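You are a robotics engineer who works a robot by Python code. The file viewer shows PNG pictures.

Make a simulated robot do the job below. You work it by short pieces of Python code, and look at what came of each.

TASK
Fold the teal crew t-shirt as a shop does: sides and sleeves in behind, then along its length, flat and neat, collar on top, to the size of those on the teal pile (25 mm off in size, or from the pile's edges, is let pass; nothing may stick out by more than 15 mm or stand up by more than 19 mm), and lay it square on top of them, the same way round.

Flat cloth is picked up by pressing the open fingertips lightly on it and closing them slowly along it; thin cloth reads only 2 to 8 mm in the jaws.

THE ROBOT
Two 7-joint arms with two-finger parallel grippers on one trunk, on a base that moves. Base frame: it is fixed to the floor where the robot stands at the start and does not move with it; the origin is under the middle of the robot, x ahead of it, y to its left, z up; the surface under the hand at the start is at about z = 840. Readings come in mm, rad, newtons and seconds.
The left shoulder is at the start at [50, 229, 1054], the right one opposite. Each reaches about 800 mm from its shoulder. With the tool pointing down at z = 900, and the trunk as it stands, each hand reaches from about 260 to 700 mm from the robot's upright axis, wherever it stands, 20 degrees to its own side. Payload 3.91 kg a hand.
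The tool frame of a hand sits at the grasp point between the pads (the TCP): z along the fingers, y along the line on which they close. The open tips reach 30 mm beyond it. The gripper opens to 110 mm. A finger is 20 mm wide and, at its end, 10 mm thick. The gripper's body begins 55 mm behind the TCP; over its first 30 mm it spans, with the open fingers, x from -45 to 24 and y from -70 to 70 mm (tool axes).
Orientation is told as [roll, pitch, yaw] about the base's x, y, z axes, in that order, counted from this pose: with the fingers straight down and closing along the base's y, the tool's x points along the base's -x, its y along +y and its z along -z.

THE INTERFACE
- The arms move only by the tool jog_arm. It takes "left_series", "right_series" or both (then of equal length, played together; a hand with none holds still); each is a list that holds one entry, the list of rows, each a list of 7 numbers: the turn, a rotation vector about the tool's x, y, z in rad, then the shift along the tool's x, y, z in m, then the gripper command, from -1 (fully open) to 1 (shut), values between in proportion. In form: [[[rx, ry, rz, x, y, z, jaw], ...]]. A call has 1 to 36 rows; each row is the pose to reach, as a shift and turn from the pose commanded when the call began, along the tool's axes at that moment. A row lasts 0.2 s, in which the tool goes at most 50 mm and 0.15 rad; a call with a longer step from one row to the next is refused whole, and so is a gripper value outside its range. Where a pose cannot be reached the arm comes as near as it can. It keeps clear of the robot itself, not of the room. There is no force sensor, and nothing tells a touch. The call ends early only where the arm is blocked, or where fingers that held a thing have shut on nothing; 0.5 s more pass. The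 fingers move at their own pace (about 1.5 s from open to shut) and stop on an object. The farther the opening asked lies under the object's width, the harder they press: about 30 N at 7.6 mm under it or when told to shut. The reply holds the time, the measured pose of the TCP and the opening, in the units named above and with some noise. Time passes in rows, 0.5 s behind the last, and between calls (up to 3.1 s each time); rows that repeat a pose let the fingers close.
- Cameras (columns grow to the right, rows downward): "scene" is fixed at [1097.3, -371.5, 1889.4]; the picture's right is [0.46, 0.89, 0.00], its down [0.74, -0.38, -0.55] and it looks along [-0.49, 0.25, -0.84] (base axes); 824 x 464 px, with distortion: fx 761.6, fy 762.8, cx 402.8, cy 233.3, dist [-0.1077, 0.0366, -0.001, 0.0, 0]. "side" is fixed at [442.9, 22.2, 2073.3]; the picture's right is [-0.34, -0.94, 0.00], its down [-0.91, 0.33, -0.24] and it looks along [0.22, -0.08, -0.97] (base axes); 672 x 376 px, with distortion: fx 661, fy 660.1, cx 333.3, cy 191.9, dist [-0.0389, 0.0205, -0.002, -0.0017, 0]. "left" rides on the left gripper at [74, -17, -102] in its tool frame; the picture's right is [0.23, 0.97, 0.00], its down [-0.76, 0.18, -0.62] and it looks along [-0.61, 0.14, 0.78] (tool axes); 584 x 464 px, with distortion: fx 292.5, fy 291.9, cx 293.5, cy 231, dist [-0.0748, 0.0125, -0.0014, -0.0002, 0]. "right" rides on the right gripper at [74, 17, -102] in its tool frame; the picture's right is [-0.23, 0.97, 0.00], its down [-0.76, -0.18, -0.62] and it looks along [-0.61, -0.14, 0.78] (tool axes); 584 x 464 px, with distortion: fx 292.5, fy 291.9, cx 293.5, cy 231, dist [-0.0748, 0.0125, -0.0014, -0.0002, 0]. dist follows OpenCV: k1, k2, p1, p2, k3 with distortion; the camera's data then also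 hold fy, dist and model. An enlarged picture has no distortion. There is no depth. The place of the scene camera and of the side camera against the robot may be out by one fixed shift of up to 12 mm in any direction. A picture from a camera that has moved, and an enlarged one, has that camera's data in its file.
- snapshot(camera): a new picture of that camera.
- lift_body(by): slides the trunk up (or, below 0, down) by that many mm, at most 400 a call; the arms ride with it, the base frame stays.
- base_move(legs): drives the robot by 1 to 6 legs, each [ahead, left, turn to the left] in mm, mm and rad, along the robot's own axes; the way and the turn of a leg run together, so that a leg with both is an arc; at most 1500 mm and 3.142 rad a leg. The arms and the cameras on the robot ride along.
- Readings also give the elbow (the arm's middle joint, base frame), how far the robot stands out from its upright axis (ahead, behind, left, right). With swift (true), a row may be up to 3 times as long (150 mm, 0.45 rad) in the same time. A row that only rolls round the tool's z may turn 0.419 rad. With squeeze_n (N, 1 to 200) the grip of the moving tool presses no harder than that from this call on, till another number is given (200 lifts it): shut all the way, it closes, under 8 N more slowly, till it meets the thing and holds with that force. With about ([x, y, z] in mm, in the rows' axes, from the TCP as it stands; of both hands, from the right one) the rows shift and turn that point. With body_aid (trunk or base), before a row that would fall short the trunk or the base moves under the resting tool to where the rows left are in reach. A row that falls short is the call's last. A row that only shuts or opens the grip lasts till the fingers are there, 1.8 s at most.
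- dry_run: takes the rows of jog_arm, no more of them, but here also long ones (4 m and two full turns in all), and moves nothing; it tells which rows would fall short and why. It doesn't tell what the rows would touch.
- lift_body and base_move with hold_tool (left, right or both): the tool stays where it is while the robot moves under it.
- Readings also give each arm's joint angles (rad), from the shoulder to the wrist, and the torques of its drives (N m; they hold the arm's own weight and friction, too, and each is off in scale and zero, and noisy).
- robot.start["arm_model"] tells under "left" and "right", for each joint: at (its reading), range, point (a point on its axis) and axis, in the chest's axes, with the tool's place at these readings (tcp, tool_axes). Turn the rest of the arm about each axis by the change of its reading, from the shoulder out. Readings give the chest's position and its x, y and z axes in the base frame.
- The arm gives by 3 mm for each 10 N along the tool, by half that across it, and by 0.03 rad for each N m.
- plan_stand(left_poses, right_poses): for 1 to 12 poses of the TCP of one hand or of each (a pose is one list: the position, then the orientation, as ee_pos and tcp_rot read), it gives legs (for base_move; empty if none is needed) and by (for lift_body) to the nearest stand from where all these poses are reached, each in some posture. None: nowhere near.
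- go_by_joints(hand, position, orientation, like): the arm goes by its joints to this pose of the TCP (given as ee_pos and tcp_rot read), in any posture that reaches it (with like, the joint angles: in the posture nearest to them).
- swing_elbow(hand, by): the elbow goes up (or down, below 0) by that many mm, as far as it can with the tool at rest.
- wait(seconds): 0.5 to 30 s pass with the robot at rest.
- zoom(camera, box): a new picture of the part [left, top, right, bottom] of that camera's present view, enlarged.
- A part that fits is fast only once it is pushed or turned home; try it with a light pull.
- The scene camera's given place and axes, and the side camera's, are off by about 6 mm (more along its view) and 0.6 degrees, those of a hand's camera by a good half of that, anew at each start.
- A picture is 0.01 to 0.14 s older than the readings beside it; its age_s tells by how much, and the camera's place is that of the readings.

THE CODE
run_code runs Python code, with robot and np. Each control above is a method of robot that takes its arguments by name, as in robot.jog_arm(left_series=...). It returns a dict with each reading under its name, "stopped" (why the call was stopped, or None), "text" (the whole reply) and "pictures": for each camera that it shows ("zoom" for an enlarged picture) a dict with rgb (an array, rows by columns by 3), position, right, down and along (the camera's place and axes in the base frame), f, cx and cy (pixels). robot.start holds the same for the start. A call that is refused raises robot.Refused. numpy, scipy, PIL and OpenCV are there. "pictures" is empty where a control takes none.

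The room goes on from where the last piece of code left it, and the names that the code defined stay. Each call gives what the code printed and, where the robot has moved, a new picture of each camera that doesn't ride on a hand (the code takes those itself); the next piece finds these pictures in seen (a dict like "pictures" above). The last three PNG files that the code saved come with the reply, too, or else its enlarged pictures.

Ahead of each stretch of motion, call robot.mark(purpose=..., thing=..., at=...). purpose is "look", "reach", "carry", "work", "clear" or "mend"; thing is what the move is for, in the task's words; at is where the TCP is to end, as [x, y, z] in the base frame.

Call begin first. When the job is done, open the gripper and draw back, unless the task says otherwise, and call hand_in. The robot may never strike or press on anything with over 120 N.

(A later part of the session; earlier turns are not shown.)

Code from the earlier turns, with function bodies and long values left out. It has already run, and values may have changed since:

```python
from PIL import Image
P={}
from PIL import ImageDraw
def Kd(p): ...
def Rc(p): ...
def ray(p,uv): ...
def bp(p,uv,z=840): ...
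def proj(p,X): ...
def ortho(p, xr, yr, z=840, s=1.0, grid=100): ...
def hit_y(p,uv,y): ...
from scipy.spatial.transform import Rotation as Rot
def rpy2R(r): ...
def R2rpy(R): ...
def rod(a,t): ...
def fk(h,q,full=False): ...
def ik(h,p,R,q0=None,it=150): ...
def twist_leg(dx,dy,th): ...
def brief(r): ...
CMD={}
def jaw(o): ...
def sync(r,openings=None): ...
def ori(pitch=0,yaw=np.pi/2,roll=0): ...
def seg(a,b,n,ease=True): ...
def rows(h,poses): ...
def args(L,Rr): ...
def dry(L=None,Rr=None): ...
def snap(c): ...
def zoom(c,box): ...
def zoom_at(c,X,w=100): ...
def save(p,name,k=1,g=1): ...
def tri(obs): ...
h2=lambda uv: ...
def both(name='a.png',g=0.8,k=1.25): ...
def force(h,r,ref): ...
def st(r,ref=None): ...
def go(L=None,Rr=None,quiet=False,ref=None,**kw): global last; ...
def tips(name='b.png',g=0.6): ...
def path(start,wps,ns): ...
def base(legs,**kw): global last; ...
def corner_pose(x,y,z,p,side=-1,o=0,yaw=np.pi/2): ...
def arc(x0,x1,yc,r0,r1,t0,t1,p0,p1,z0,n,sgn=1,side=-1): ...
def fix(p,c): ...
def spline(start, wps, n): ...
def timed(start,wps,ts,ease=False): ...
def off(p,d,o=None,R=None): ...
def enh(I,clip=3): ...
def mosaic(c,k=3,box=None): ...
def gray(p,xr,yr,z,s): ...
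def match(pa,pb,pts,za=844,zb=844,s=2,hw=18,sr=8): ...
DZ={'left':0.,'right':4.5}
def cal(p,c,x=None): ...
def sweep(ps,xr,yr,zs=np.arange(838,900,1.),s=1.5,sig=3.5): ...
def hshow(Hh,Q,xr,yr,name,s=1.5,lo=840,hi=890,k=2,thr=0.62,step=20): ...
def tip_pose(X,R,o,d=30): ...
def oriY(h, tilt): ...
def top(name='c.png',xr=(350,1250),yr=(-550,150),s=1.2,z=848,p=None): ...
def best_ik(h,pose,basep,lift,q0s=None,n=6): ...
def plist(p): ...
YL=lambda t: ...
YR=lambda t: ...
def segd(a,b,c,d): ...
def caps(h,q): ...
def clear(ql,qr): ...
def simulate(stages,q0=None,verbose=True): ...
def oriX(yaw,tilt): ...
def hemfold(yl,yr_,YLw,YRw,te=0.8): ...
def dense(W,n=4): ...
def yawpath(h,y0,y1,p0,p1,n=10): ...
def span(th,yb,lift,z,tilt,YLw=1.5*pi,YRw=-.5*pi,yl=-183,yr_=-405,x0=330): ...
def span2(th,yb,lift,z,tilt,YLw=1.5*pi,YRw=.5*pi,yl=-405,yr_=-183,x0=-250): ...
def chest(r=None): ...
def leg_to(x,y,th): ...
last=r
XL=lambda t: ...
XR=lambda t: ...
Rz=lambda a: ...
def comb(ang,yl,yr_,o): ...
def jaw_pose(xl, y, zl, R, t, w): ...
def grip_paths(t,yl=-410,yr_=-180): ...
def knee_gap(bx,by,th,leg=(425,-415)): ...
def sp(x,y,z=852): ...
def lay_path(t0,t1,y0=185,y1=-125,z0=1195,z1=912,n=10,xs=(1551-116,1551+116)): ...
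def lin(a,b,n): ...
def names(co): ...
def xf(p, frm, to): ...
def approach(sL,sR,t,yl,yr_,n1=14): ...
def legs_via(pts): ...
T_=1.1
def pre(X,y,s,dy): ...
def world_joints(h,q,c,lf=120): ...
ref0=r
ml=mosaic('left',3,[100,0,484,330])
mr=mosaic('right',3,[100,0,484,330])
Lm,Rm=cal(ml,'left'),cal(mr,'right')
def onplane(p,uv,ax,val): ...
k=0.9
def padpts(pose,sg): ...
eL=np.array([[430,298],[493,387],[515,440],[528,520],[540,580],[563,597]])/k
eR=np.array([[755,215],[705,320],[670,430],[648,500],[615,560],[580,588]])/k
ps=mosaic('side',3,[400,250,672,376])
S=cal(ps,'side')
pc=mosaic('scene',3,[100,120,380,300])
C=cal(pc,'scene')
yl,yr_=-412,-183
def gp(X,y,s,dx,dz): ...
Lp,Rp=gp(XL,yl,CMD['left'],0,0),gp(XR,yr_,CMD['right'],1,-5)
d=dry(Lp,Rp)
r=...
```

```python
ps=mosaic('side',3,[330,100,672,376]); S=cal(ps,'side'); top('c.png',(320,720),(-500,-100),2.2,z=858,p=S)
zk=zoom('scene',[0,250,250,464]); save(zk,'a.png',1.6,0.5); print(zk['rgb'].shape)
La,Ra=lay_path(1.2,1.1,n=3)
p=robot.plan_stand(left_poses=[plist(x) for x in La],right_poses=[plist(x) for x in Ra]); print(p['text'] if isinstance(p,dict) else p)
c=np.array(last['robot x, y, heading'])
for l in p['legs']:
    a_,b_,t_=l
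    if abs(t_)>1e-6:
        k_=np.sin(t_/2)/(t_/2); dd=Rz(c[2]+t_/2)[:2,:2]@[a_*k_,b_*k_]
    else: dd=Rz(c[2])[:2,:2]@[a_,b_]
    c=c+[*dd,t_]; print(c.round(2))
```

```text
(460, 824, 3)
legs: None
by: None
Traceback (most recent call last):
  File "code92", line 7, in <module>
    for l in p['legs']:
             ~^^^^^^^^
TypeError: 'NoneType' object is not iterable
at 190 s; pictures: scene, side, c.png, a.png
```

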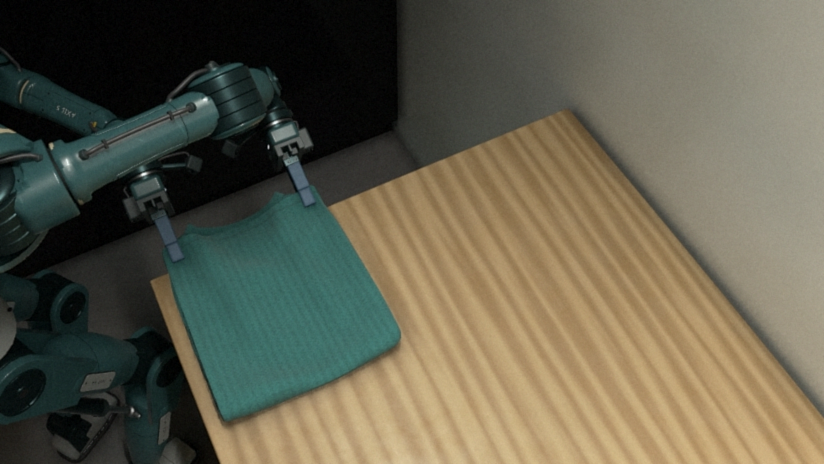

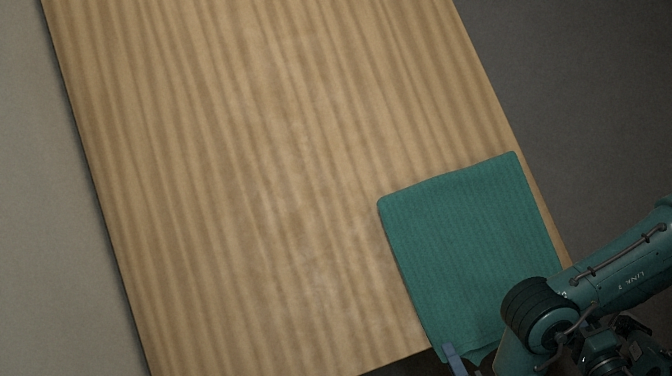

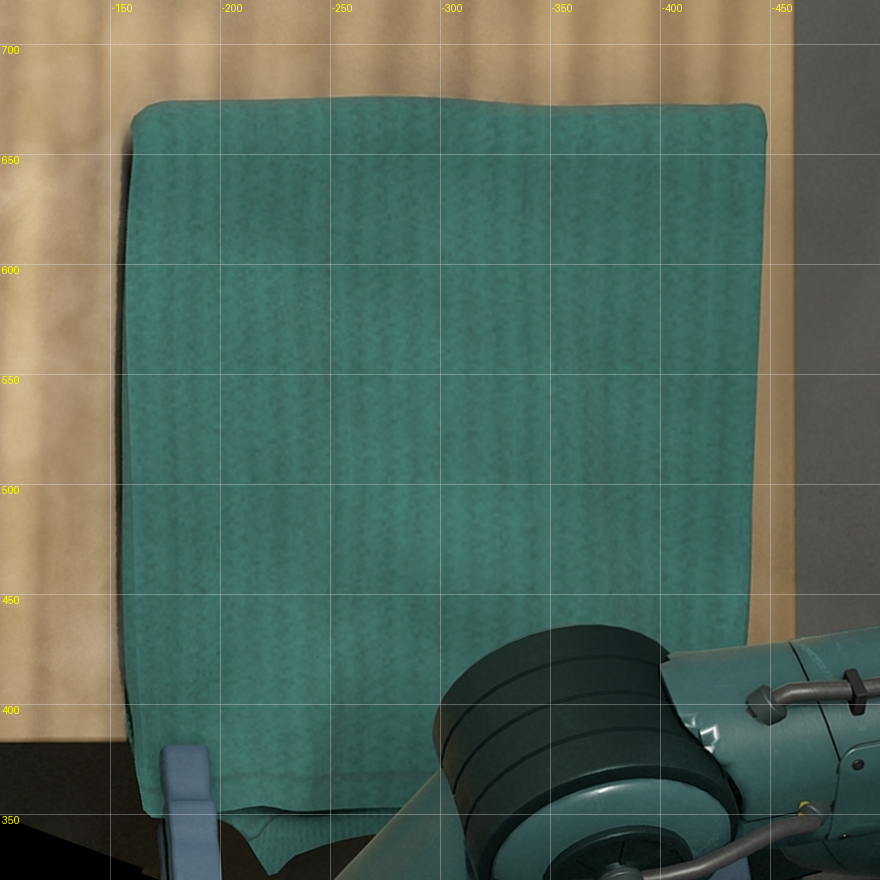

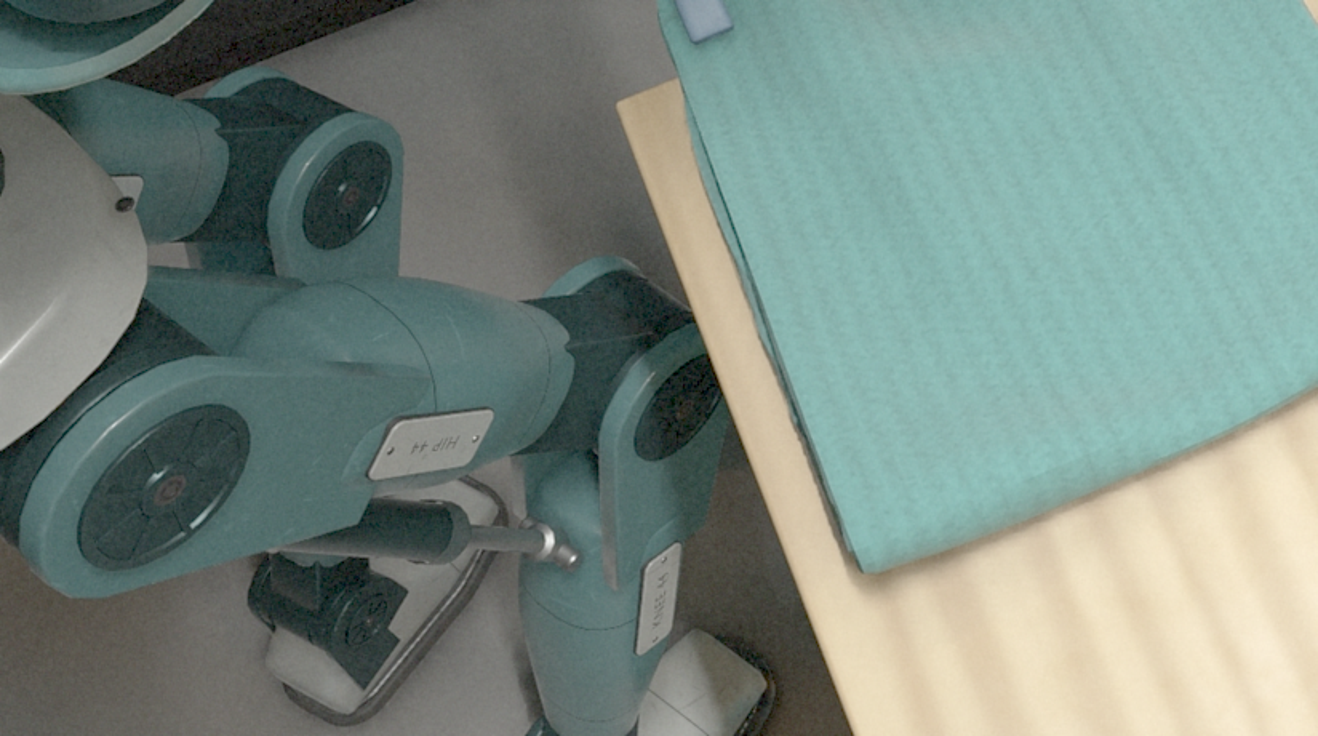

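```python
from scipy.optimize import least_squares
Zk=cal(zk,'scene'); c=chest()
def W_(a,s,z): return np.r_[c[:2]+Rz(c[2])[:2,:2]@[a,s],z]
def f_(v):
    a,z,s,w=v
    return (proj(Zk,[W_(a,s-w,z),W_(a,-s-w,z)])-np.array([[351,196],[685,408]])/1.6).ravel()
so=least_squares(f_,[180,400,140,55]); print('knee ahead,z,half spacing,half width',so.x.round(),so.fun.round(1))
for nm,uv,z in (('L toe',[470,478],20),('L toe2',[505,525],20),('L heel',[350,725],20),('R toe',[770,680],20),('R toe2',[700,630],30)):
    X=bp(Zk,[np.array(uv)/1.6],z)[0]; print(nm,(Rz(-c[2])[:2,:2]@(X[:2]-c[:2])).round())
# table leg from the left camera's earlier mosaic (edges of the leg) 
Lm=cal(ml,'left')
for x in (400,405,410,415):
    print(x,onplane(Lm,np.array([[0,88],[0,112],[0,218],[440,250],[430,283],[505,435]])/0.9,0,x)[:,1:].tolist())
Lc=cal(P['left'],'left')
for x in (400,405,410,415):
    print(x,onplane(Lc,np.array([[0,10],[0,72],[260,120],[290,196]])/1.25,0,x)[:,1:].tolist())
```

```text
knee ahead,z,half spacing,half width [ 279. -239.  207. -371.] [-1.8  3.   1.7 -2.9]
L toe [ 94. 143.]
L toe2 [78. 93.]
L heel [-96.  89.]
R toe [  85. -160.]
R toe2 [ 88. -95.]
400 [[-390.6, 624.5], [-396.7, 622.6], [-426.8, 613.0], [-388.9, 774.4], [-396.8, 772.6], [-425.4, 799.9]]
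405 [[-391.9, 617.0], [-398.2, 615.0], [-429.2, 605.1], [-390.2, 771.1], [-398.4, 769.3], [-427.7, 797.3]]
410 [[-393.3, 609.4], [-399.8, 607.3], [-431.6, 597.2], [-391.5, 767.9], [-399.9, 766.0], [-430.1, 794.8]]
415 [[-394.6, 601.8], [-401.3, 599.7], [-434.0, 589.3], [-392.9, 764.6], [-401.5, 762.6], [-432.4, 792.2]]
400 [[-387.3, 566.9], [-429.3, 540.4], [-393.6, 779.4], [-423.9, 800.4]]
405 [[-389.0, 555.3], [-432.4, 527.9], [-395.5, 775.4], [-426.8, 797.1]]
410 [[-390.7, 543.7], [-435.6, 515.4], [-397.4, 771.3], [-429.8, 793.8]]
415 [[-392.3, 532.2], [-438.7, 502.9], [-399.3, 767.2], [-432.7, 790.5]]
at 190 s; pictures: none, as the robot has not moved
```

```python
for s_,w_ in ((120,50),(130,55),(140,55)):
    so=least_squares(lambda v:f_([v[0],v[1],s_,w_]),[180,400]); print(s_,w_,so.x.round(),so.fun.round(1))
so=least_squares(lambda v:f_([v[0],v[1],v[2],50]),[180,400,125]); print(so.x.round(),so.fun.round(1))
for sl in (-180,-200):
    so2=least_squares(lambda v:(proj(Zk,[W_(v[0],sl,v[1])])-np.array([[168,488]])/1.6).ravel(),[0,700]); print('hip',so2.x.round())
```

```text
120 50 [137. 470.] [ 10.5  10.5 -13.5 -11.8]
130 55 [136. 478.] [ 3.1  6.  -4.5 -6.5]
140 55 [136. 477.] [-3.7  1.8  4.1 -1.4]
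[138. 468. 138.] [-1.8  3.   1.7 -2.9]
hip [-79. 809.]
hip [-81. 839.]
at 190 s; pictures: none, as the robot has not moved
```

```python
cur=(*chest(),120)
HS=114.5
def pairpose(cen,phi,t,w=0,hs=HS):
    # phi: turn of the pair about z from the pick (0) to the pile (-pi/2); cen: middle between the fingertips
    Rq=Rz(phi); return (tip_pose(np.array(cen,float)+Rq@[0,-hs,0],Rq@XL(t),w),tip_pose(np.array(cen,float)+Rq@[0,hs,-5],Rq@XR(t),w))
def pairpath(keys,ts,start=None,w=0):
    from scipy.interpolate import PchipInterpolator
    K=np.array([[*k_[0],k_[1],k_[2]] for k_ in keys],float); f=PchipInterpolator(np.r_[0,ts],K)
    pp=[pairpose(v[:3],v[3],v[4],w) for v in f(np.arange(1,ts[-1]+1))]
    return [p_[0] for p_ in pp],[p_[1] for p_ in pp]
def ahead(a,l,z,c=None):
    c=cur if c is None else c; return np.r_[np.array(c[:2])+Rz(c[2])[:2,:2]@[a,l],z]
k0=([382.3,-297.5,850.5],0,1.1)
print(pairpose(*k0)[0][0],CMD['left'][0],pairpose(*k0)[1][0],CMD['right'][0])
def chain(stand,t0,t1,zc=1235,y0=185):
    phiE=-np.pi/2+(cur[2]-stand[2])
    lat=-(1551-stand[0])
    keys=[k0,([395,-297.5,1000],0,0.9),([380,-297.5,1150],0,0.65),(ahead(440,-180,1170),phiE*0.5,0.0),(ahead(560,lat,zc),phiE,-1.0)]
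    A1,B1=pairpath(keys,[2,4,8,14])
    a0=xf(A1[-1],cur,stand); b0=xf(B1[-1],cur,stand)
    A2,B2=pairpath([([1551,y0,1190],-np.pi/2,-t0),([1551,-120,915],-np.pi/2,-t1)],[9])
    s0=pairpose([1551,y0,1190],-np.pi/2,-t0)
    A2=lin(a0,s0[0],4)+A2; B2=lin(b0,s0[1],4)+B2
    A2+=[off(A2[-1],[0,-35,0]),off(A2[-1],[0,-70,10])]; B2+=[off(B2[-1],[0,-35,0]),off(B2[-1],[0,-70,10])]
    return A1,B1,A2,B2
for stand,t0,t1 in [((1551,-655,np.pi/2,120),1.15,1.0),((1551,-655,np.pi/2,120),1.15,0.8),((1551,-695,np.pi/2,60),1.35,1.0),((1450,-620,np.pi/2,30),1.25,1.0),((1450,-620,np.pi/2,120),1.15,0.8)]:
    A1,B1,A2,B2=chain(stand,t0,t1)
    print('--',stand,t0,t1)
    d=dry(A1+[xf(p,stand,cur) for p in A2],B1+[xf(p,stand,cur) for p in B2])
    simulate([('air',cur,A1,B1),('lay',stand,A2,B2)])
```

```text
[ 355.5637792  -412.          864.10788364] [ 355.03175981 -412.          864.06392044] [ 355.5637792  -183.          859.10788364] [ 356.03175981 -183.          859.06392044]
-- (1551, -655, 1.5707963267948966, 120) 1.15 1.0
every row is in reach
   air err 0.001 0.001 arm-arm 27 torso 91 margin 0.11 0.03 [2.0, 0.6, -1.5, 1.9, -2.1, 1.5, -0.3] [2.7, 0.3, -2.4, 1.9, -1.7, 0.8, -0.0]
   lay err 0.001 0.001 arm-arm 29 torso 87 margin 0.03 0.03 [1.8, 0.5, -2.3, 2.3, -2.8, 1.5, 0.7] [2.0, 0.3, -2.5, 2.3, -2.8, 1.4, 0.9]
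-- (1551, -655, 1.5707963267948966, 120) 1.15 0.8
every row is in reach
   air err 0.001 0.001 arm-arm 27 torso 91 margin 0.11 0.03 [2.0, 0.6, -1.5, 1.9, -2.1, 1.5, -0.3] [2.7, 0.3, -2.4, 1.9, -1.7, 0.8, -0.0]
   lay err 0.001 0.001 arm-arm 29 torso 111 margin 0.21 0.03 [1.4, 0.7, -1.8, 2.3, -2.7, 1.5, 0.2] [2.1, 0.3, -2.5, 2.3, -2.5, 1.1, 0.8]
-- (1551, -695, 1.5707963267948966, 60) 1.35 1.0
left hand would fall short: row 18 (row 18: the arm is stretched; short by 30.0 mm and 0.035 rad; another posture of the arm reaches the last pose; with body_aid the robot looks for a place from which the rows are in reach)
right hand would fall short: row 18 (row 18: the arm is stretched; short by 30.0 mm and 0.035 rad; another posture of the arm reaches the last pose; with body_aid the robot looks for a place from which the rows are in reach)
   air err 0.001 0.001 arm-arm 27 torso 91 margin 0.11 0.03 [2.0, 0.6, -1.5, 1.9, -2.1, 1.5, -0.3] [2.7, 0.3, -2.4, 1.9, -1.7, 0.8, -0.0]
   lay err 0.113 0.117 arm-arm 29 torso 123 margin 0.03 0.03 [2.2, 0.3, -2.5, 2.2, -2.6, 1.2, 0.8] [2.2, 0.3, -2.5, 2.2, -2.6, 1.2, 0.8]
-- (1450, -620, 1.5707963267948966, 30) 1.25 1.0
right hand would fall short: row 29 (row 29: joint 4 at its end (1 is at the shoulder); short by 26.0 mm and 0.0 rad; the last pose is in reach with the trunk moved by 100.0 mm; with body_aid the robot looks for a place from which the rows are in reach)
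   air err 0.001 0.001 arm-arm 27 torso 91 margin 0.11 0.03 [2.0, 0.3, -1.5, 1.7, -2.1, 1.5, -0.2] [2.8, 0.7, -2.5, 2.0, -1.8, 0.8, -0.3]
   lay err 1.109 0.113 arm-arm 19 torso 116 margin 0.03 0.03 [1.7, -0.4, -1.7, 0.1, -1.7, 1.3, -1.1] [2.2, 0.9, -2.5, 2.5, -2.7, 1.2, 0.4]
-- (1450, -620, 1.5707963267948966, 120) 1.15 0.8
every row is in reach
   air err 0.001 0.001 arm-arm 27 torso 91 margin 0.11 0.03 [2.0, 0.3, -1.5, 1.7, -2.1, 1.5, -0.2] [2.8, 0.7, -2.5, 2.0, -1.8, 0.8, -0.3]
   lay err 0.001 0.001 arm-arm 29 torso 56 margin 0.25 0.03 [1.5, 0.3, -1.9, 2.2, -2.5, 1.6, 0.4] [2.0, 0.9, -2.5, 2.5, -2.8, 1.1, 0.4]
at 190 s; pictures: scene, side
```

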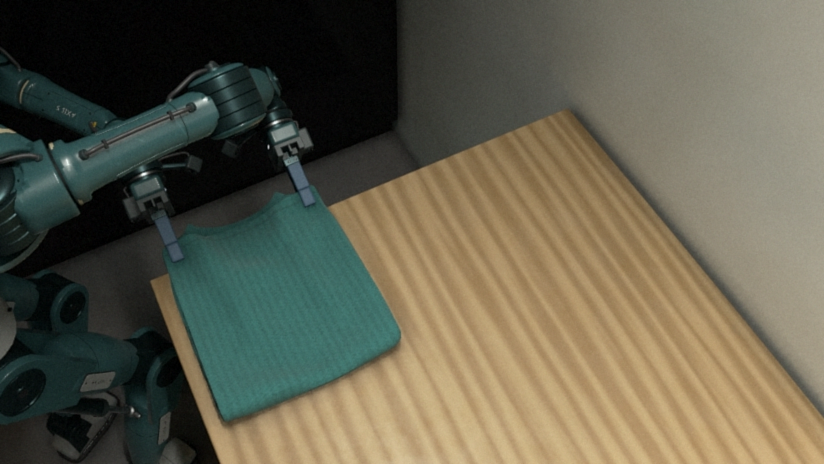

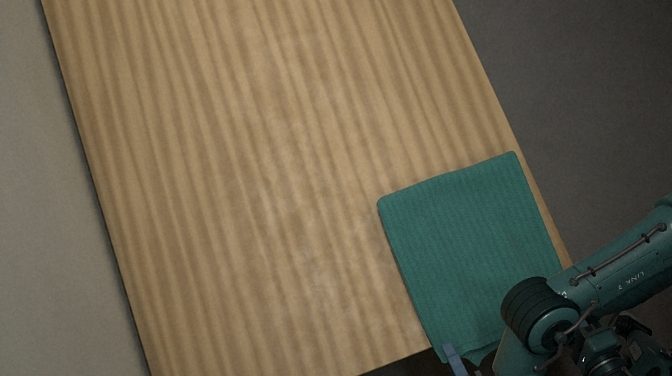

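```python
k1=([400,-297.5,1160],0,0.6)
Lp,Rp=pairpath([k0,([386,-297.5,875],0,1.08),([402,-297.5,1000],0,0.88),([408,-297.5,1110],0,0.68),k1],[2,6,10,15])
d=dry(Lp,Rp)
if 'every row' in d['text']:
    robot.mark(purpose='carry',thing='teal t-shirt',at=[float(v) for v in Lp[-1][0].round()])
    r=go(Lp,Rp)
    snap('left');snap('right'); both('a.png',g=0.6)
    save(zoom('scene',[20,0,440,330]),'b.png',1.6,0.7)
```

```text
every row is in reach
left cmd [ 383.1 -412.  1184.8] is [381.9, -412.0, 1184.5] [0.606, 0.0, -1.569] open 7.4 F 
right cmd [ 383.1 -183.  1179.8] is [382.0, -182.7, 1179.7] [-0.607, -0.002, 1.573] open 7.2 F
at 195 s; pictures: scene, side, a.png, b.png
```

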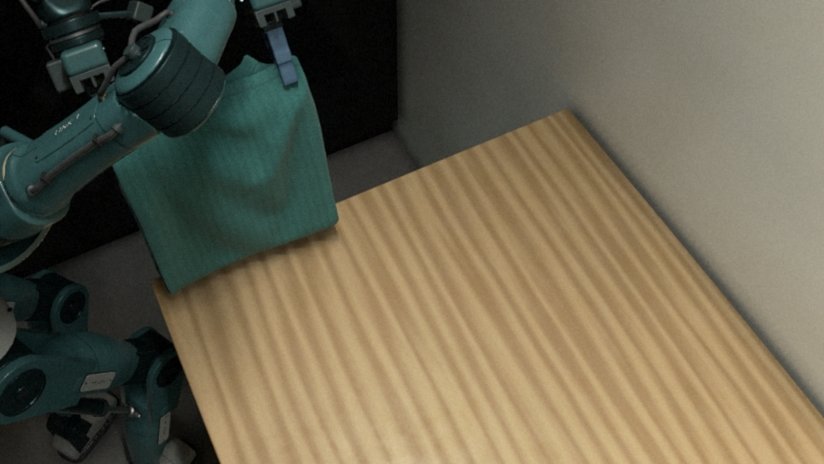

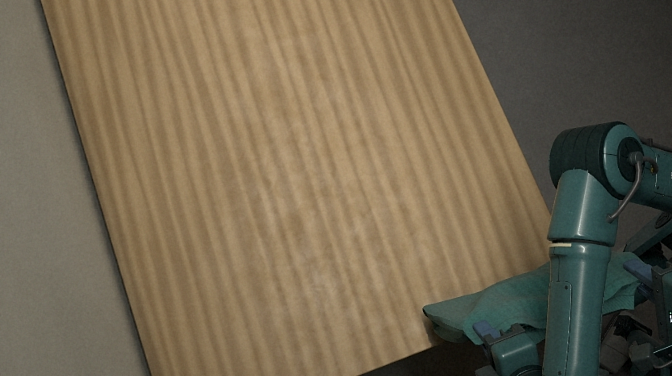

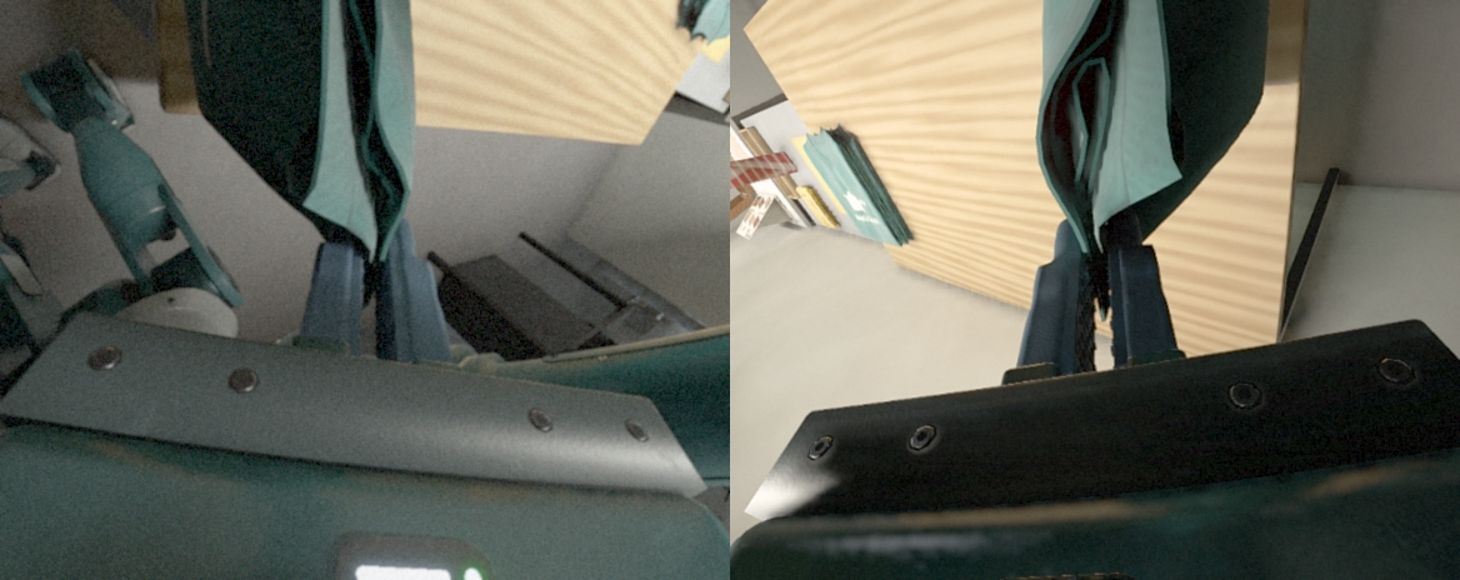

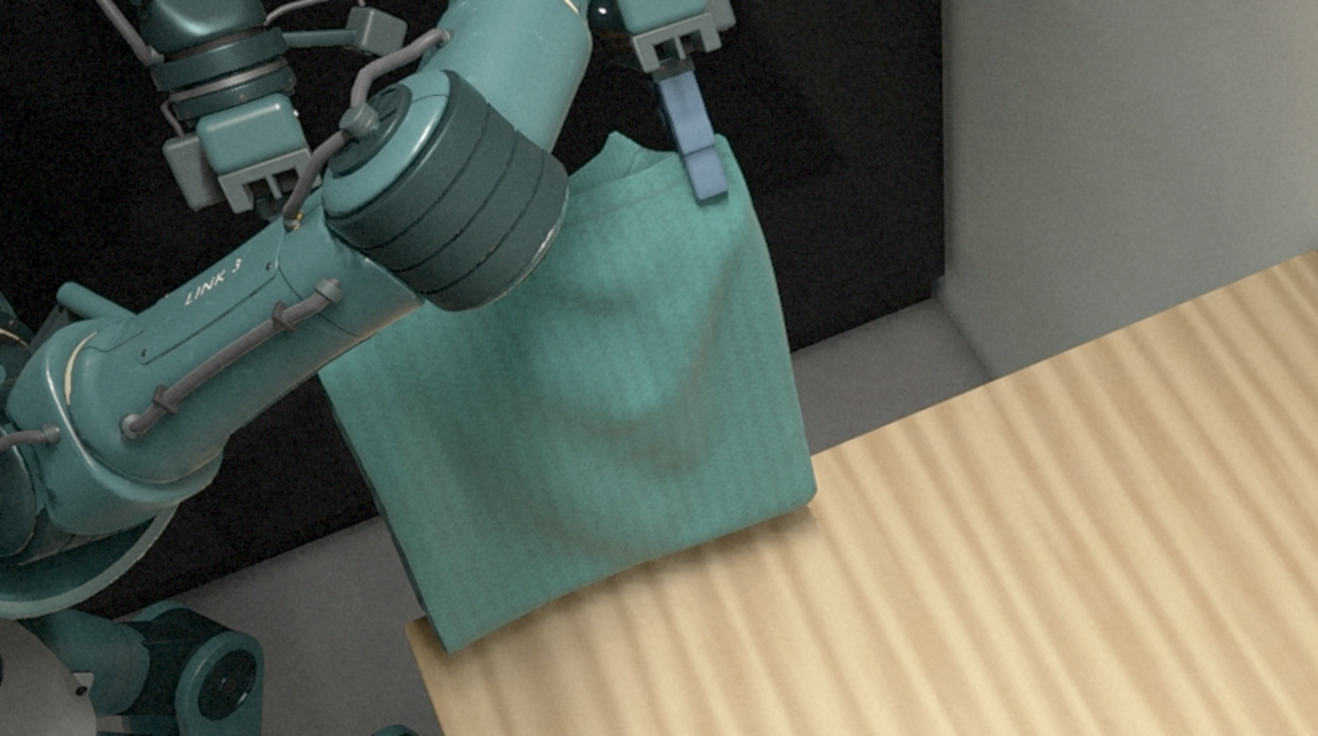

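```python
zc=cal(zoom('scene',[20,0,440,330]),'scene'); zs=zoom('side',[390,230,672,376]); save(zs,'a.png',2,0.7); zs=cal(zs,'side')
for x in (395,405,415):
    print(x,onplane(zc,np.array([[812,503],[630,563],[450,652]])/1.6,0,x).tolist())
cur=(*chest(),120); phiE=-np.pi/2+(cur[2]-np.pi/2)
keys=[k1,(ahead(400,-225,1170),phiE*0.3,0.25),(ahead(490,-95,1195),phiE*0.7,-0.4),(ahead(560,0,1240),phiE,-1.0)]
from scipy.interpolate import PchipInterpolator
def pairpath(keys,ts,w=0,hs0=114.5,hs1=114.5,ease=True):
    K=np.array([[*k_[0],k_[1],k_[2]] for k_ in keys],float); f=PchipInterpolator(np.r_[0,ts],K)
    s=np.arange(1,ts[-1]+1)/ts[-1]
    if ease: s=0.4*s+0.6*(3*s*s-2*s**3)
    pp=[pairpose(v[:3],v[3],v[4],w,hs0+(hs1-hs0)*u) for v,u in zip(f(s*ts[-1]),s)]
    return [p_[0] for p_ in pp],[p_[1] for p_ in pp]
Lp,Rp=pairpath(keys,[7,15,23],hs1=116)
def steps(P_,s):
    Q_=[s]+P_; return max(np.linalg.norm(b[0]-a[0]) for a,b in zip(Q_,Q_[1:])).round(1),max(Rot.from_matrix(a[1].T@b[1]).magnitude() for a,b in zip(Q_,Q_[1:])).round(3)
print(steps(Lp,CMD['left']),steps(Rp,CMD['right']))
d=dry(Lp,Rp)
qq=None
for i in range(0,23,4):
    qq,o=simulate([('air',cur,Lp[i:i+4],Rp[i:i+4])],q0=qq); print(world_joints('left',qq['left'],cur)[[3,5]].tolist())
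print(last['left_elbow'],last['left_joint angles'],last['right_joint angles'])
```

```text
395 [[395.0, -148.0, 794.6], [395.0, -299.7, 815.6], [395.0, -447.8, 797.6]]
405 [[405.0, -151.2, 810.1], [405.0, -300.8, 830.8], [405.0, -446.8, 813.0]]
415 [[415.0, -154.4, 825.6], [415.0, -301.9, 846.0], [415.0, -445.8, 828.5]]
Traceback (most recent call last):
  File "code97", line 17, in <module>
    print(steps(Lp,CMD['left']),steps(Rp,CMD['right']))
          ~~~~~^^^^^^^^^^^^^^^^
  File "code97", line 16, in steps
    Q_=[s]+P_; return max(np.linalg.norm(b[0]-a[0]) for a,b in zip(Q_,Q_[1:])).round(1),max(Rot.from_matrix(a[1].T@b[1]).magnitude() for a,b in zip(Q_,Q_[1:])).round(3)
                                                                                        ^^^^^^^^^^^^^^^^^^^^^^^^^^^^^^^^^^^^^^^^^^^^^^^^^^^^^^^^^^^^^^^^^^^^^^^^^^^^^
AttributeError: 'float' object has no attribute 'round'
at 195 s; pictures: a.png
```

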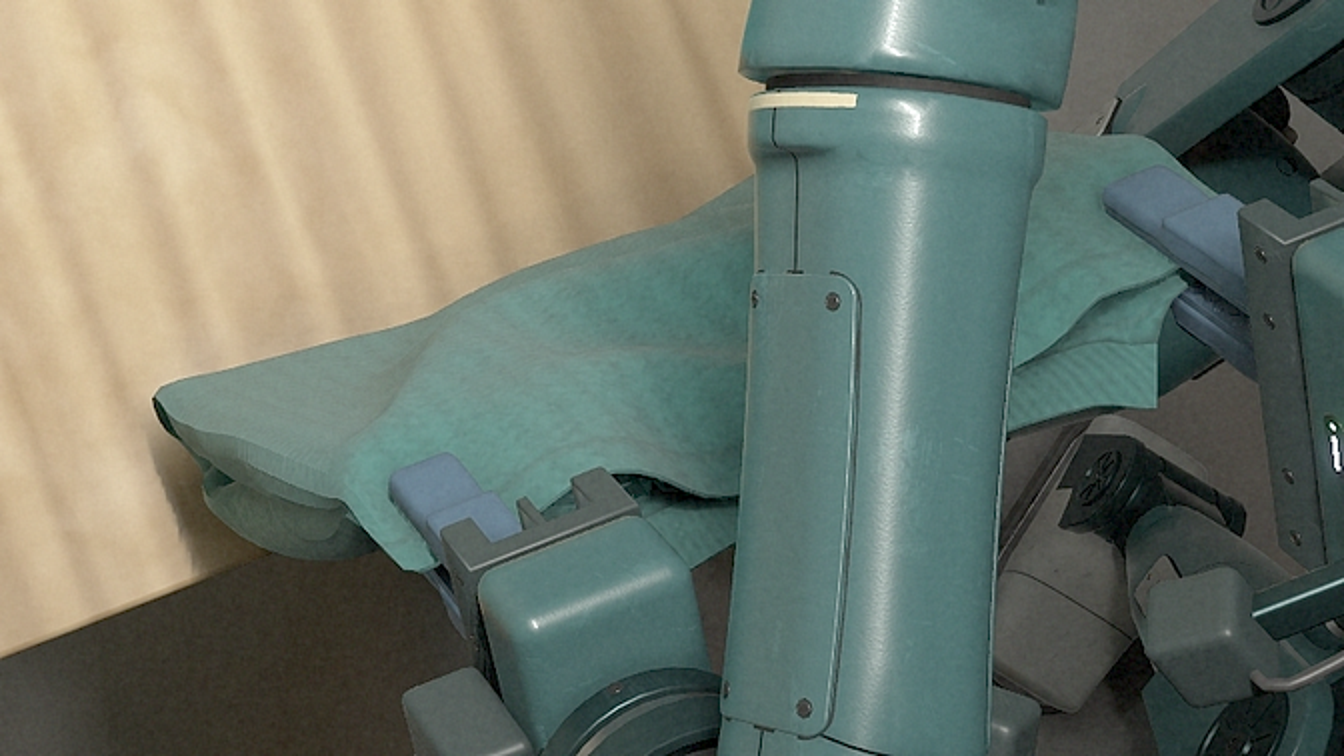

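```python
print(tri([(zc,np.array([812,503])/1.6),(zs,np.array([155,400])/2)]))
def steps(P_,s):
    Q_=[s]+P_; return round(float(max(np.linalg.norm(b[0]-a[0]) for a,b in zip(Q_,Q_[1:]))),1),round(float(max(Rot.from_matrix(a[1].T@b[1]).magnitude() for a,b in zip(Q_,Q_[1:]))),3)
print(steps(Lp,CMD['left']),steps(Rp,CMD['right']))
d=dry(Lp,Rp)
qq=None
for i in range(0,23,4):
    qq,o=simulate([('air',cur,Lp[i:i+4],Rp[i:i+4])],q0=qq); print(world_joints('left',qq['left'],cur)[[3,5]].tolist())
print(last['left_elbow'],last['left_joint angles'],last['right_joint angles'])
```

```text
(array([ 451.2, -165.5,  881.1]), [0.6, 0.6])
(31.1, 0.132) (17.5, 0.132)
every row is in reach
   air err 0.000 0.001 arm-arm 24 torso 85 margin 0.06 0.03 [1.8, -0.2, -1.2, 1.4, -1.1, 1.5, 1.0] [2.5, 0.7, -2.4, 1.4, -1.1, 1.9, -2.0]
[[-25.0, -535.0, 1260.0], [222.0, -393.0, 1357.0]]
   air err 0.000 0.000 arm-arm 30 torso 115 margin 0.19 0.08 [1.9, -0.1, -1.2, 1.3, -1.1, 1.8, 0.7] [2.4, 0.6, -2.3, 1.3, -1.0, 1.8, -1.8]
[[-63.0, -554.0, 1277.0], [156.0, -377.0, 1383.0]]
   air err 0.000 0.000 arm-arm 30 torso 130 margin 0.08 0.24 [2.0, 0.1, -1.3, 1.4, -1.3, 1.9, 0.3] [2.5, 0.7, -2.3, 1.5, -0.9, 1.5, -1.4]
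[[-105.0, -588.0, 1303.0], [104.0, -396.0, 1401.0]]
   air err 0.000 0.000 arm-arm 31 torso 151 margin 0.09 0.27 [2.0, 0.3, -1.4, 1.7, -1.7, 1.8, -0.1] [2.6, 0.6, -2.3, 1.7, -1.1, 1.0, -0.9]
[[-160.0, -641.0, 1310.0], [50.0, -441.0, 1390.0]]
   air err 0.000 0.000 arm-arm 32 torso 164 margin 0.23 0.18 [2.0, 0.5, -1.5, 1.8, -2.0, 1.6, -0.2] [2.7, 0.5, -2.4, 1.9, -1.5, 0.8, -0.4]
[[-202.0, -691.0, 1296.0], [-4.0, -476.0, 1370.0]]
   air err 0.000 0.000 arm-arm 32 torso 156 margin 0.44 0.16 [2.0, 0.6, -1.5, 1.9, -2.1, 1.5, -0.3] [2.7, 0.4, -2.4, 1.9, -1.7, 0.8, -0.1]
[[-217.0, -713.0, 1285.0], [-31.0, -489.0, 1359.0]]
[9.0, -527.1, 1256.0] [1.84, -0.356, -1.241, 1.379, -1.161, 1.271, 1.23] [2.512, 0.782, -2.424, 1.602, -1.262, 2.016, -2.112]
at 195 s; pictures: scene, side
```

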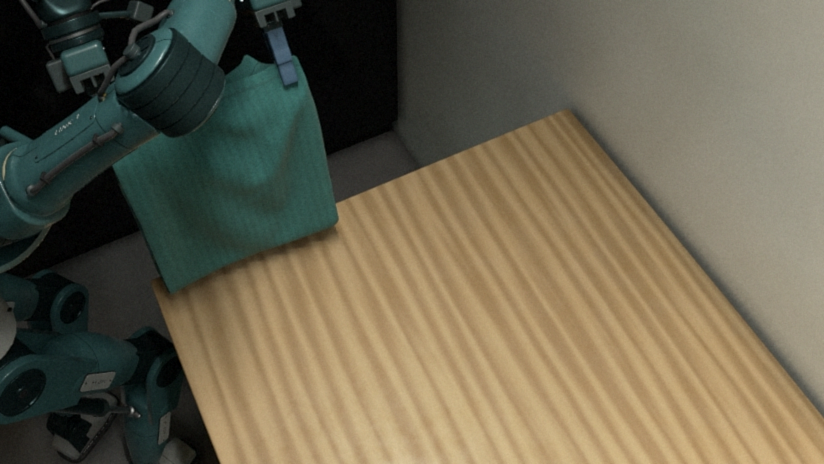

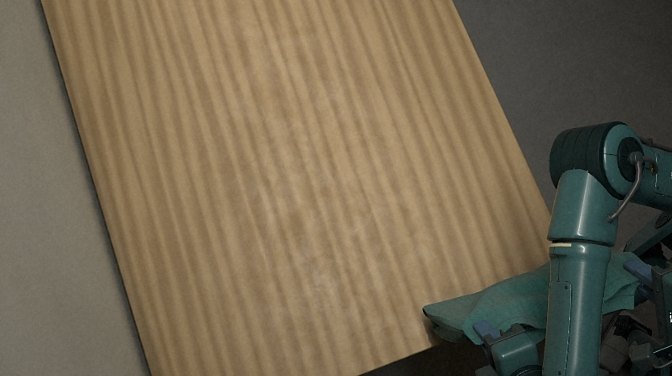

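```python
robot.mark(purpose='carry',thing='teal t-shirt',at=[float(v) for v in Lp[-1][0].round()])
r=go(Lp,Rp)
snap('left');snap('right'); both('a.png',g=0.6)
print(r['left_elbow'],r['right_elbow'],r['stands out'],r['left_joint angles'],r['right_joint angles'])
```

```text
left cmd [-117.4 -355.1 1256.2] is [-118.3, -354.7, 1255.9] [-1.0, -0.002, -2.568] open 7.2 F 
right cmd [  77.4 -229.  1251.2] is [75.9, -228.2, 1251.0] [1.0, 0.002, 0.576] open 7.0 F 
[-209.9, -726.8, 1313.0] [461.0, -355.9, 1394.0] [570.0, 300.0, 450.0, 440.0] [2.129, 0.63, -1.625, 1.888, -2.014, 1.393, -0.265] [2.52, 0.524, -2.114, 1.894, -1.817, 1.049, -0.122]
at 201 s; pictures: scene, side, a.png
```

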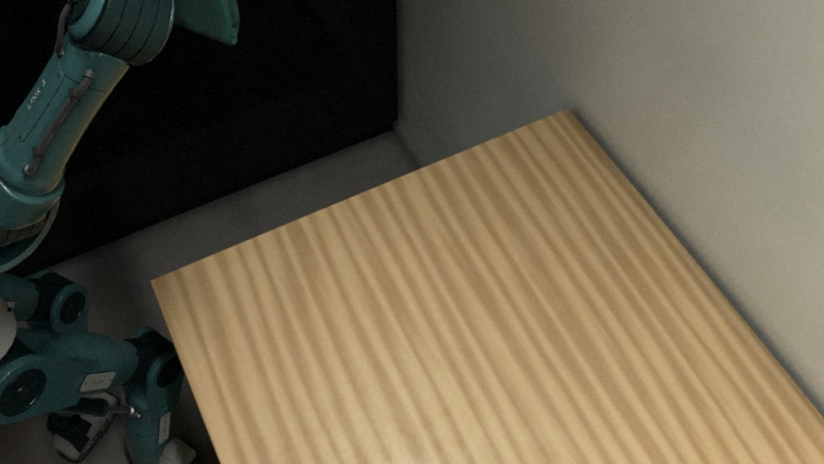

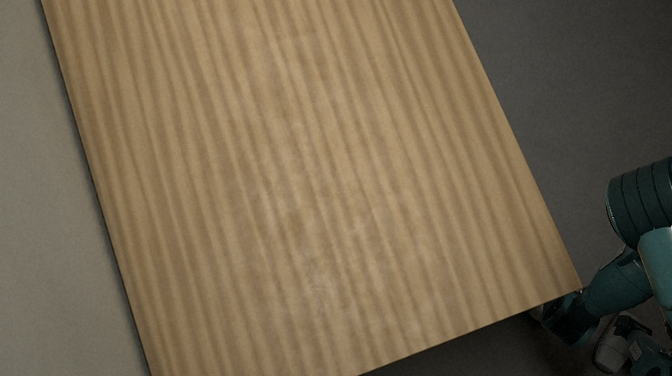

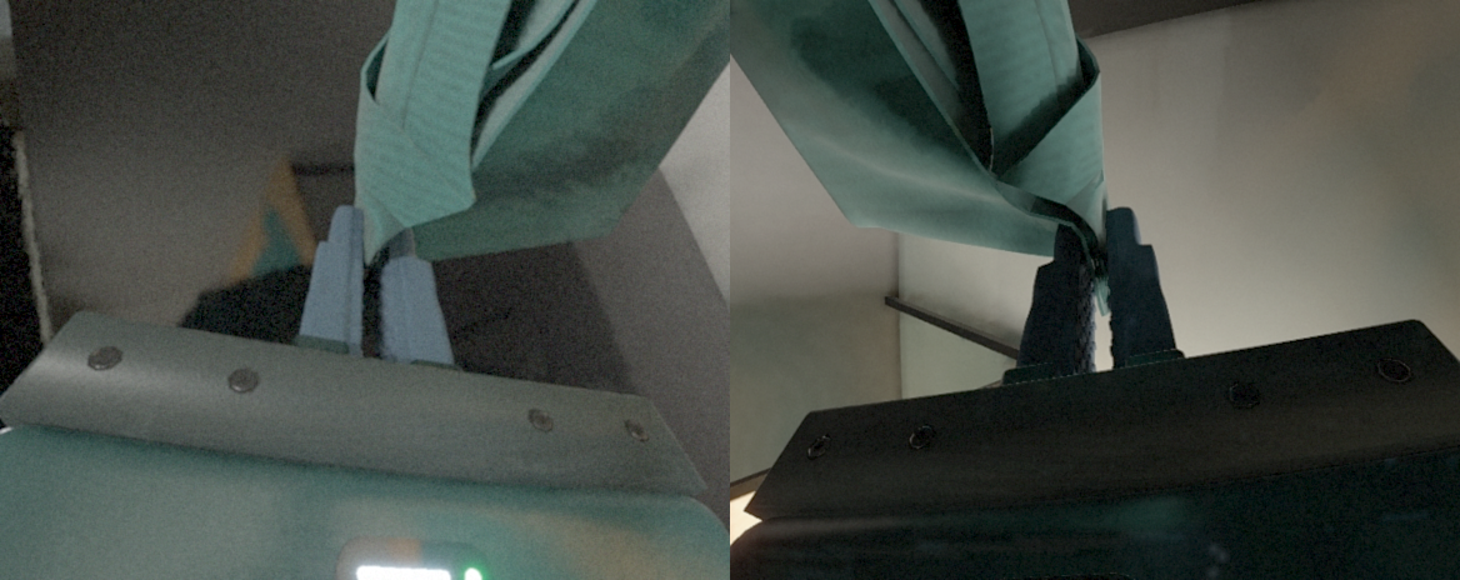

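```python
ml=mosaic('left',3,[200,0,584,260]); mr=mosaic('right',3,[0,0,384,260])
save(ml,'a.png',1,0.6); save(mr,'b.png',1,0.6)
zc=zoom('scene',[100,0,300,112]); save(zc,'c.png',1.4,0.5)
```

```text
at 201 s; pictures: a.png, b.png, c.png
```

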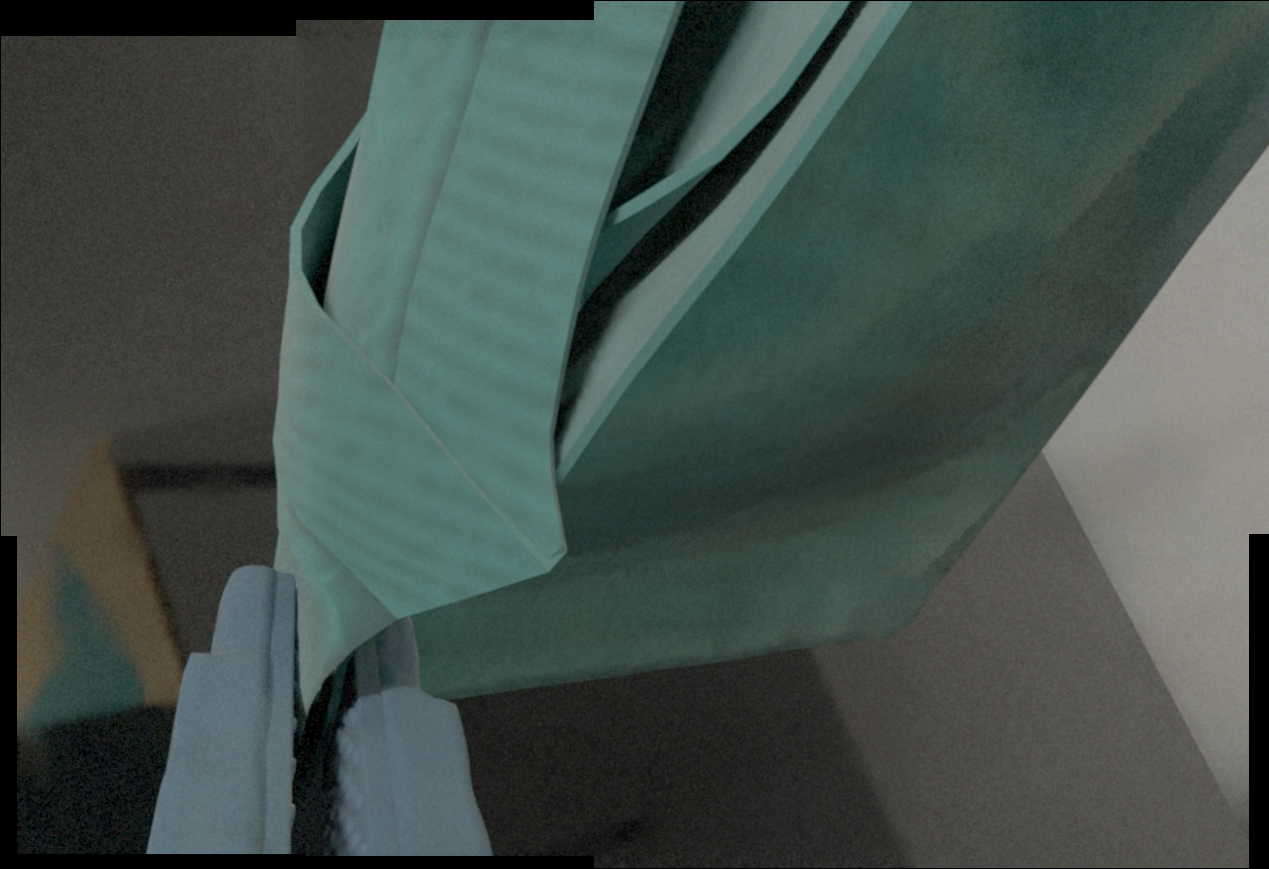

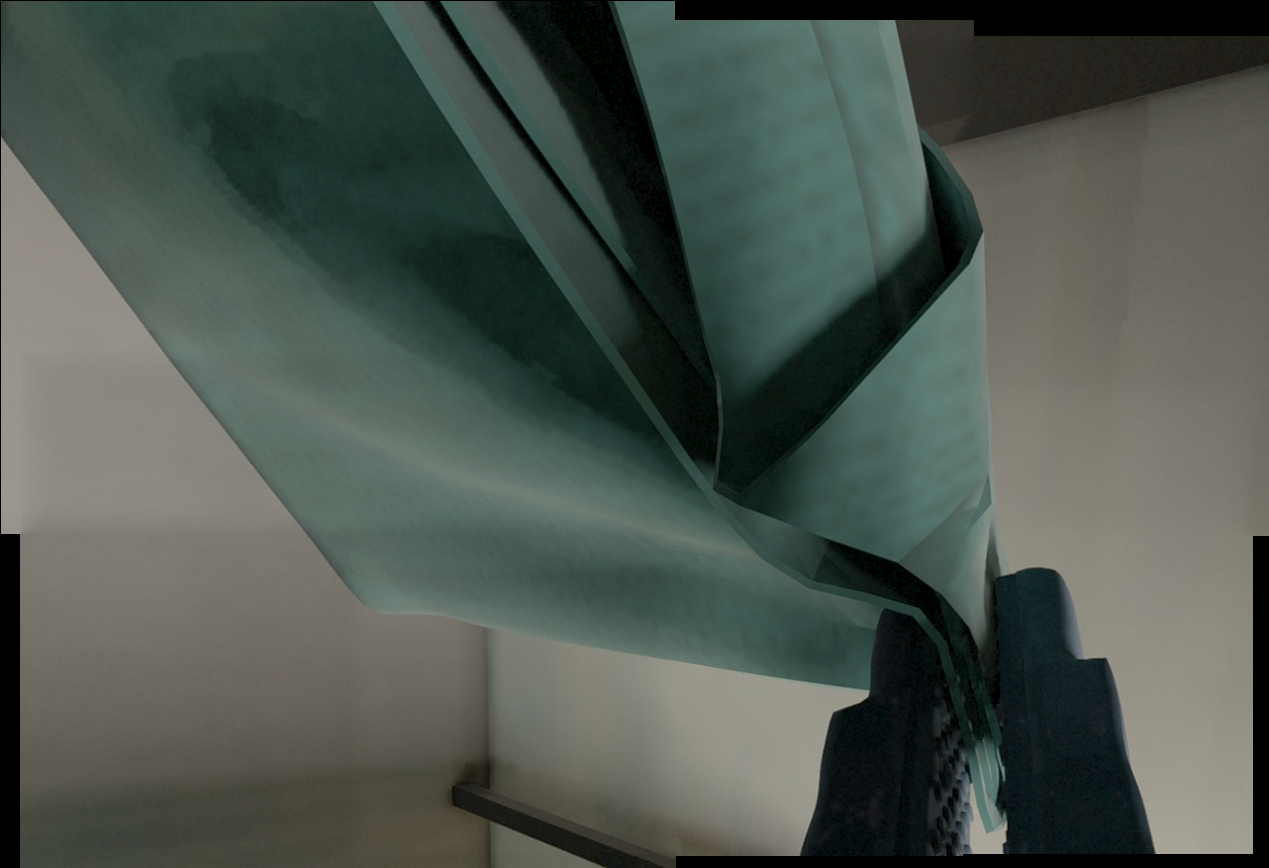

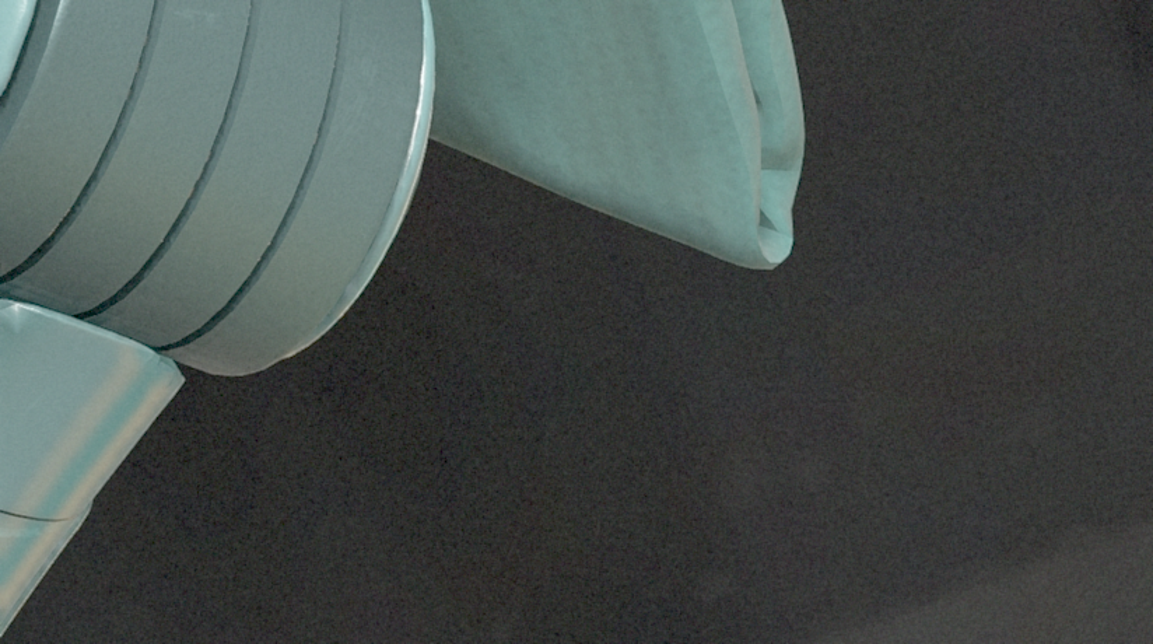

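```python
cur=(*chest(),120)
Rc_=cal(P['right'],'right')
def cam_at(p,stand):
    q_=dict(p); R_=Rz(stand[2]-cur[2]); q_['position']=R_@(np.array(p['position'])-[cur[0],cur[1],0])+[stand[0],stand[1],0]
    for k_ in ('right','down','along'): q_[k_]=R_@np.array(p[k_])
    return q_
pile=np.array([[1410,-148,888],[1474,-185,877],[1628,-185,877],[1692,-148,888],[1692,175,890],[1410,175,890]],float)
I=Image.fromarray((255*(P['right']['rgb']/255.)**0.6).astype(np.uint8)).resize((1168,928)); D=ImageDraw.Draw(I)
for stand,col in (((950,-760,np.pi/2),'red'),((1100,-760,np.pi/2),'yellow'),((1250,-740,np.pi/2),'blue'),((1000,-800,1.35),'white'),((1551,-660,np.pi/2),'magenta')):
    uv=proj(cam_at(Rc_,stand),pile)*2; D.line([tuple(u) for u in np.vstack([uv,uv[:1]])],fill=col,width=2)
I.save('a.png')
```

```text
at 201 s; pictures: a.png
```

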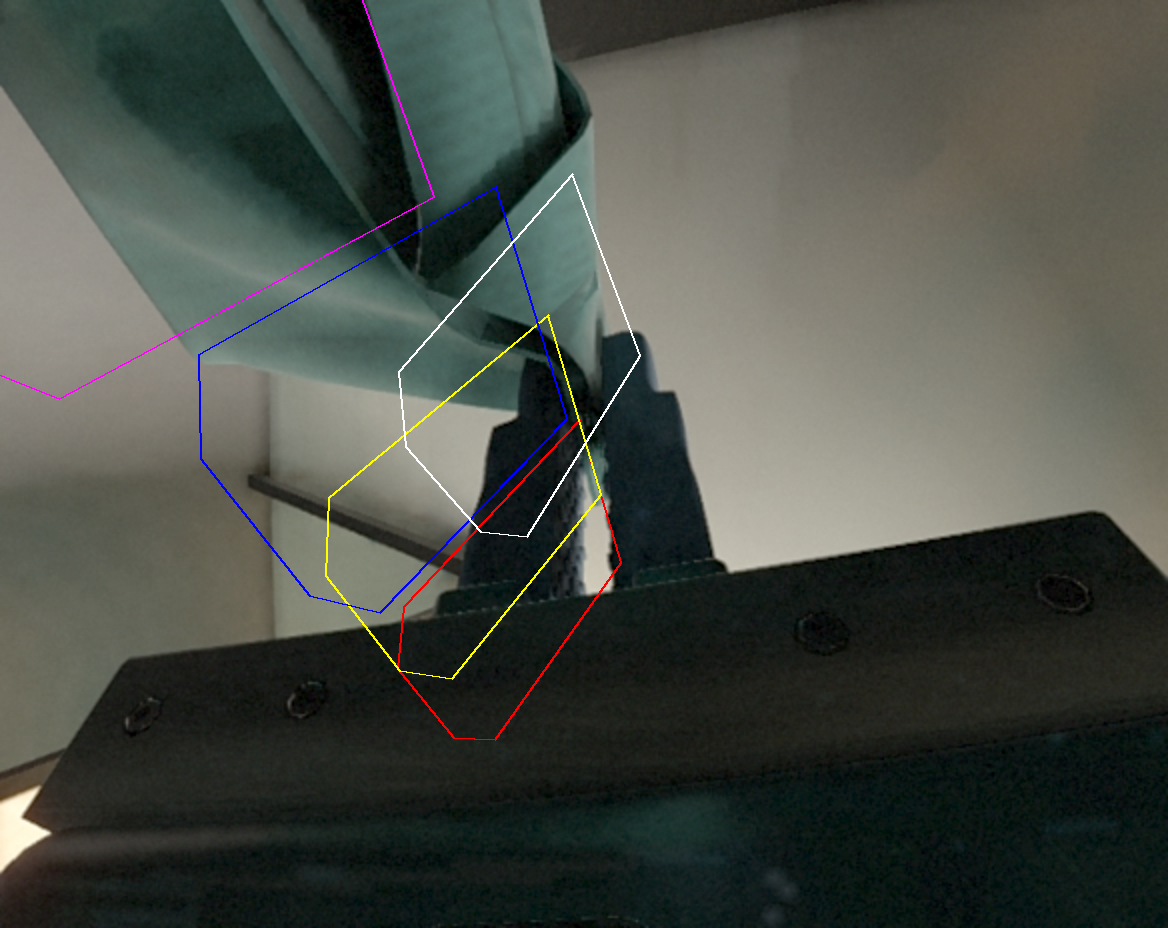

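```python
lg=legs_via([(400,-830,np.pi/2),(1553,-662,np.pi/2)]); print(lg)
robot.mark(purpose='carry',thing='teal t-shirt',at=[1437,-125,1256])
r=base(lg)
snap('left');snap('right'); both('a.png',g=0.7)
ml=mosaic('left',3,[290,0,584,330]); mr=mosaic('right',3,[0,0,294,330])
Lm,Rm=cal(ml,'left'),cal(mr,'right')
ims=[np.array(ortho(c_,(1330,1770),(-260,200),z=888,s=1.8,grid=50)) for c_ in (Lm,Rm)]
save(np.hstack(ims),'b.png',1,0.7)
```

```text
[[-123.80413412916657, -100.22908808421539, -0.5744678019890119], [168.00000000000026, -1153.0, 0.0]]
left cmd [1330.8 -107.9 1255.8] is [1330.8, -107.9, 1255.8] [-1.002, -0.002, -3.087] open 7.2 F 
right cmd [1562.   -94.8 1251.1] is [1562.0, -94.8, 1251.1] [1.0, 0.002, 0.056] open 7.0 F 
base [1480.3, -636.8, 1.63] [1476.0, -636.0, 1174.6] stopped in leg 2: the robot was blocked (the scanner: something stands in the base's way); the commanded pose is now the measured one {'stopped in leg 2': "the robot was blocked (the scanner: something stands in the base's way); the commanded pose is now the measured one"}
at 216 s; pictures: scene, side, a.png, b.png
```

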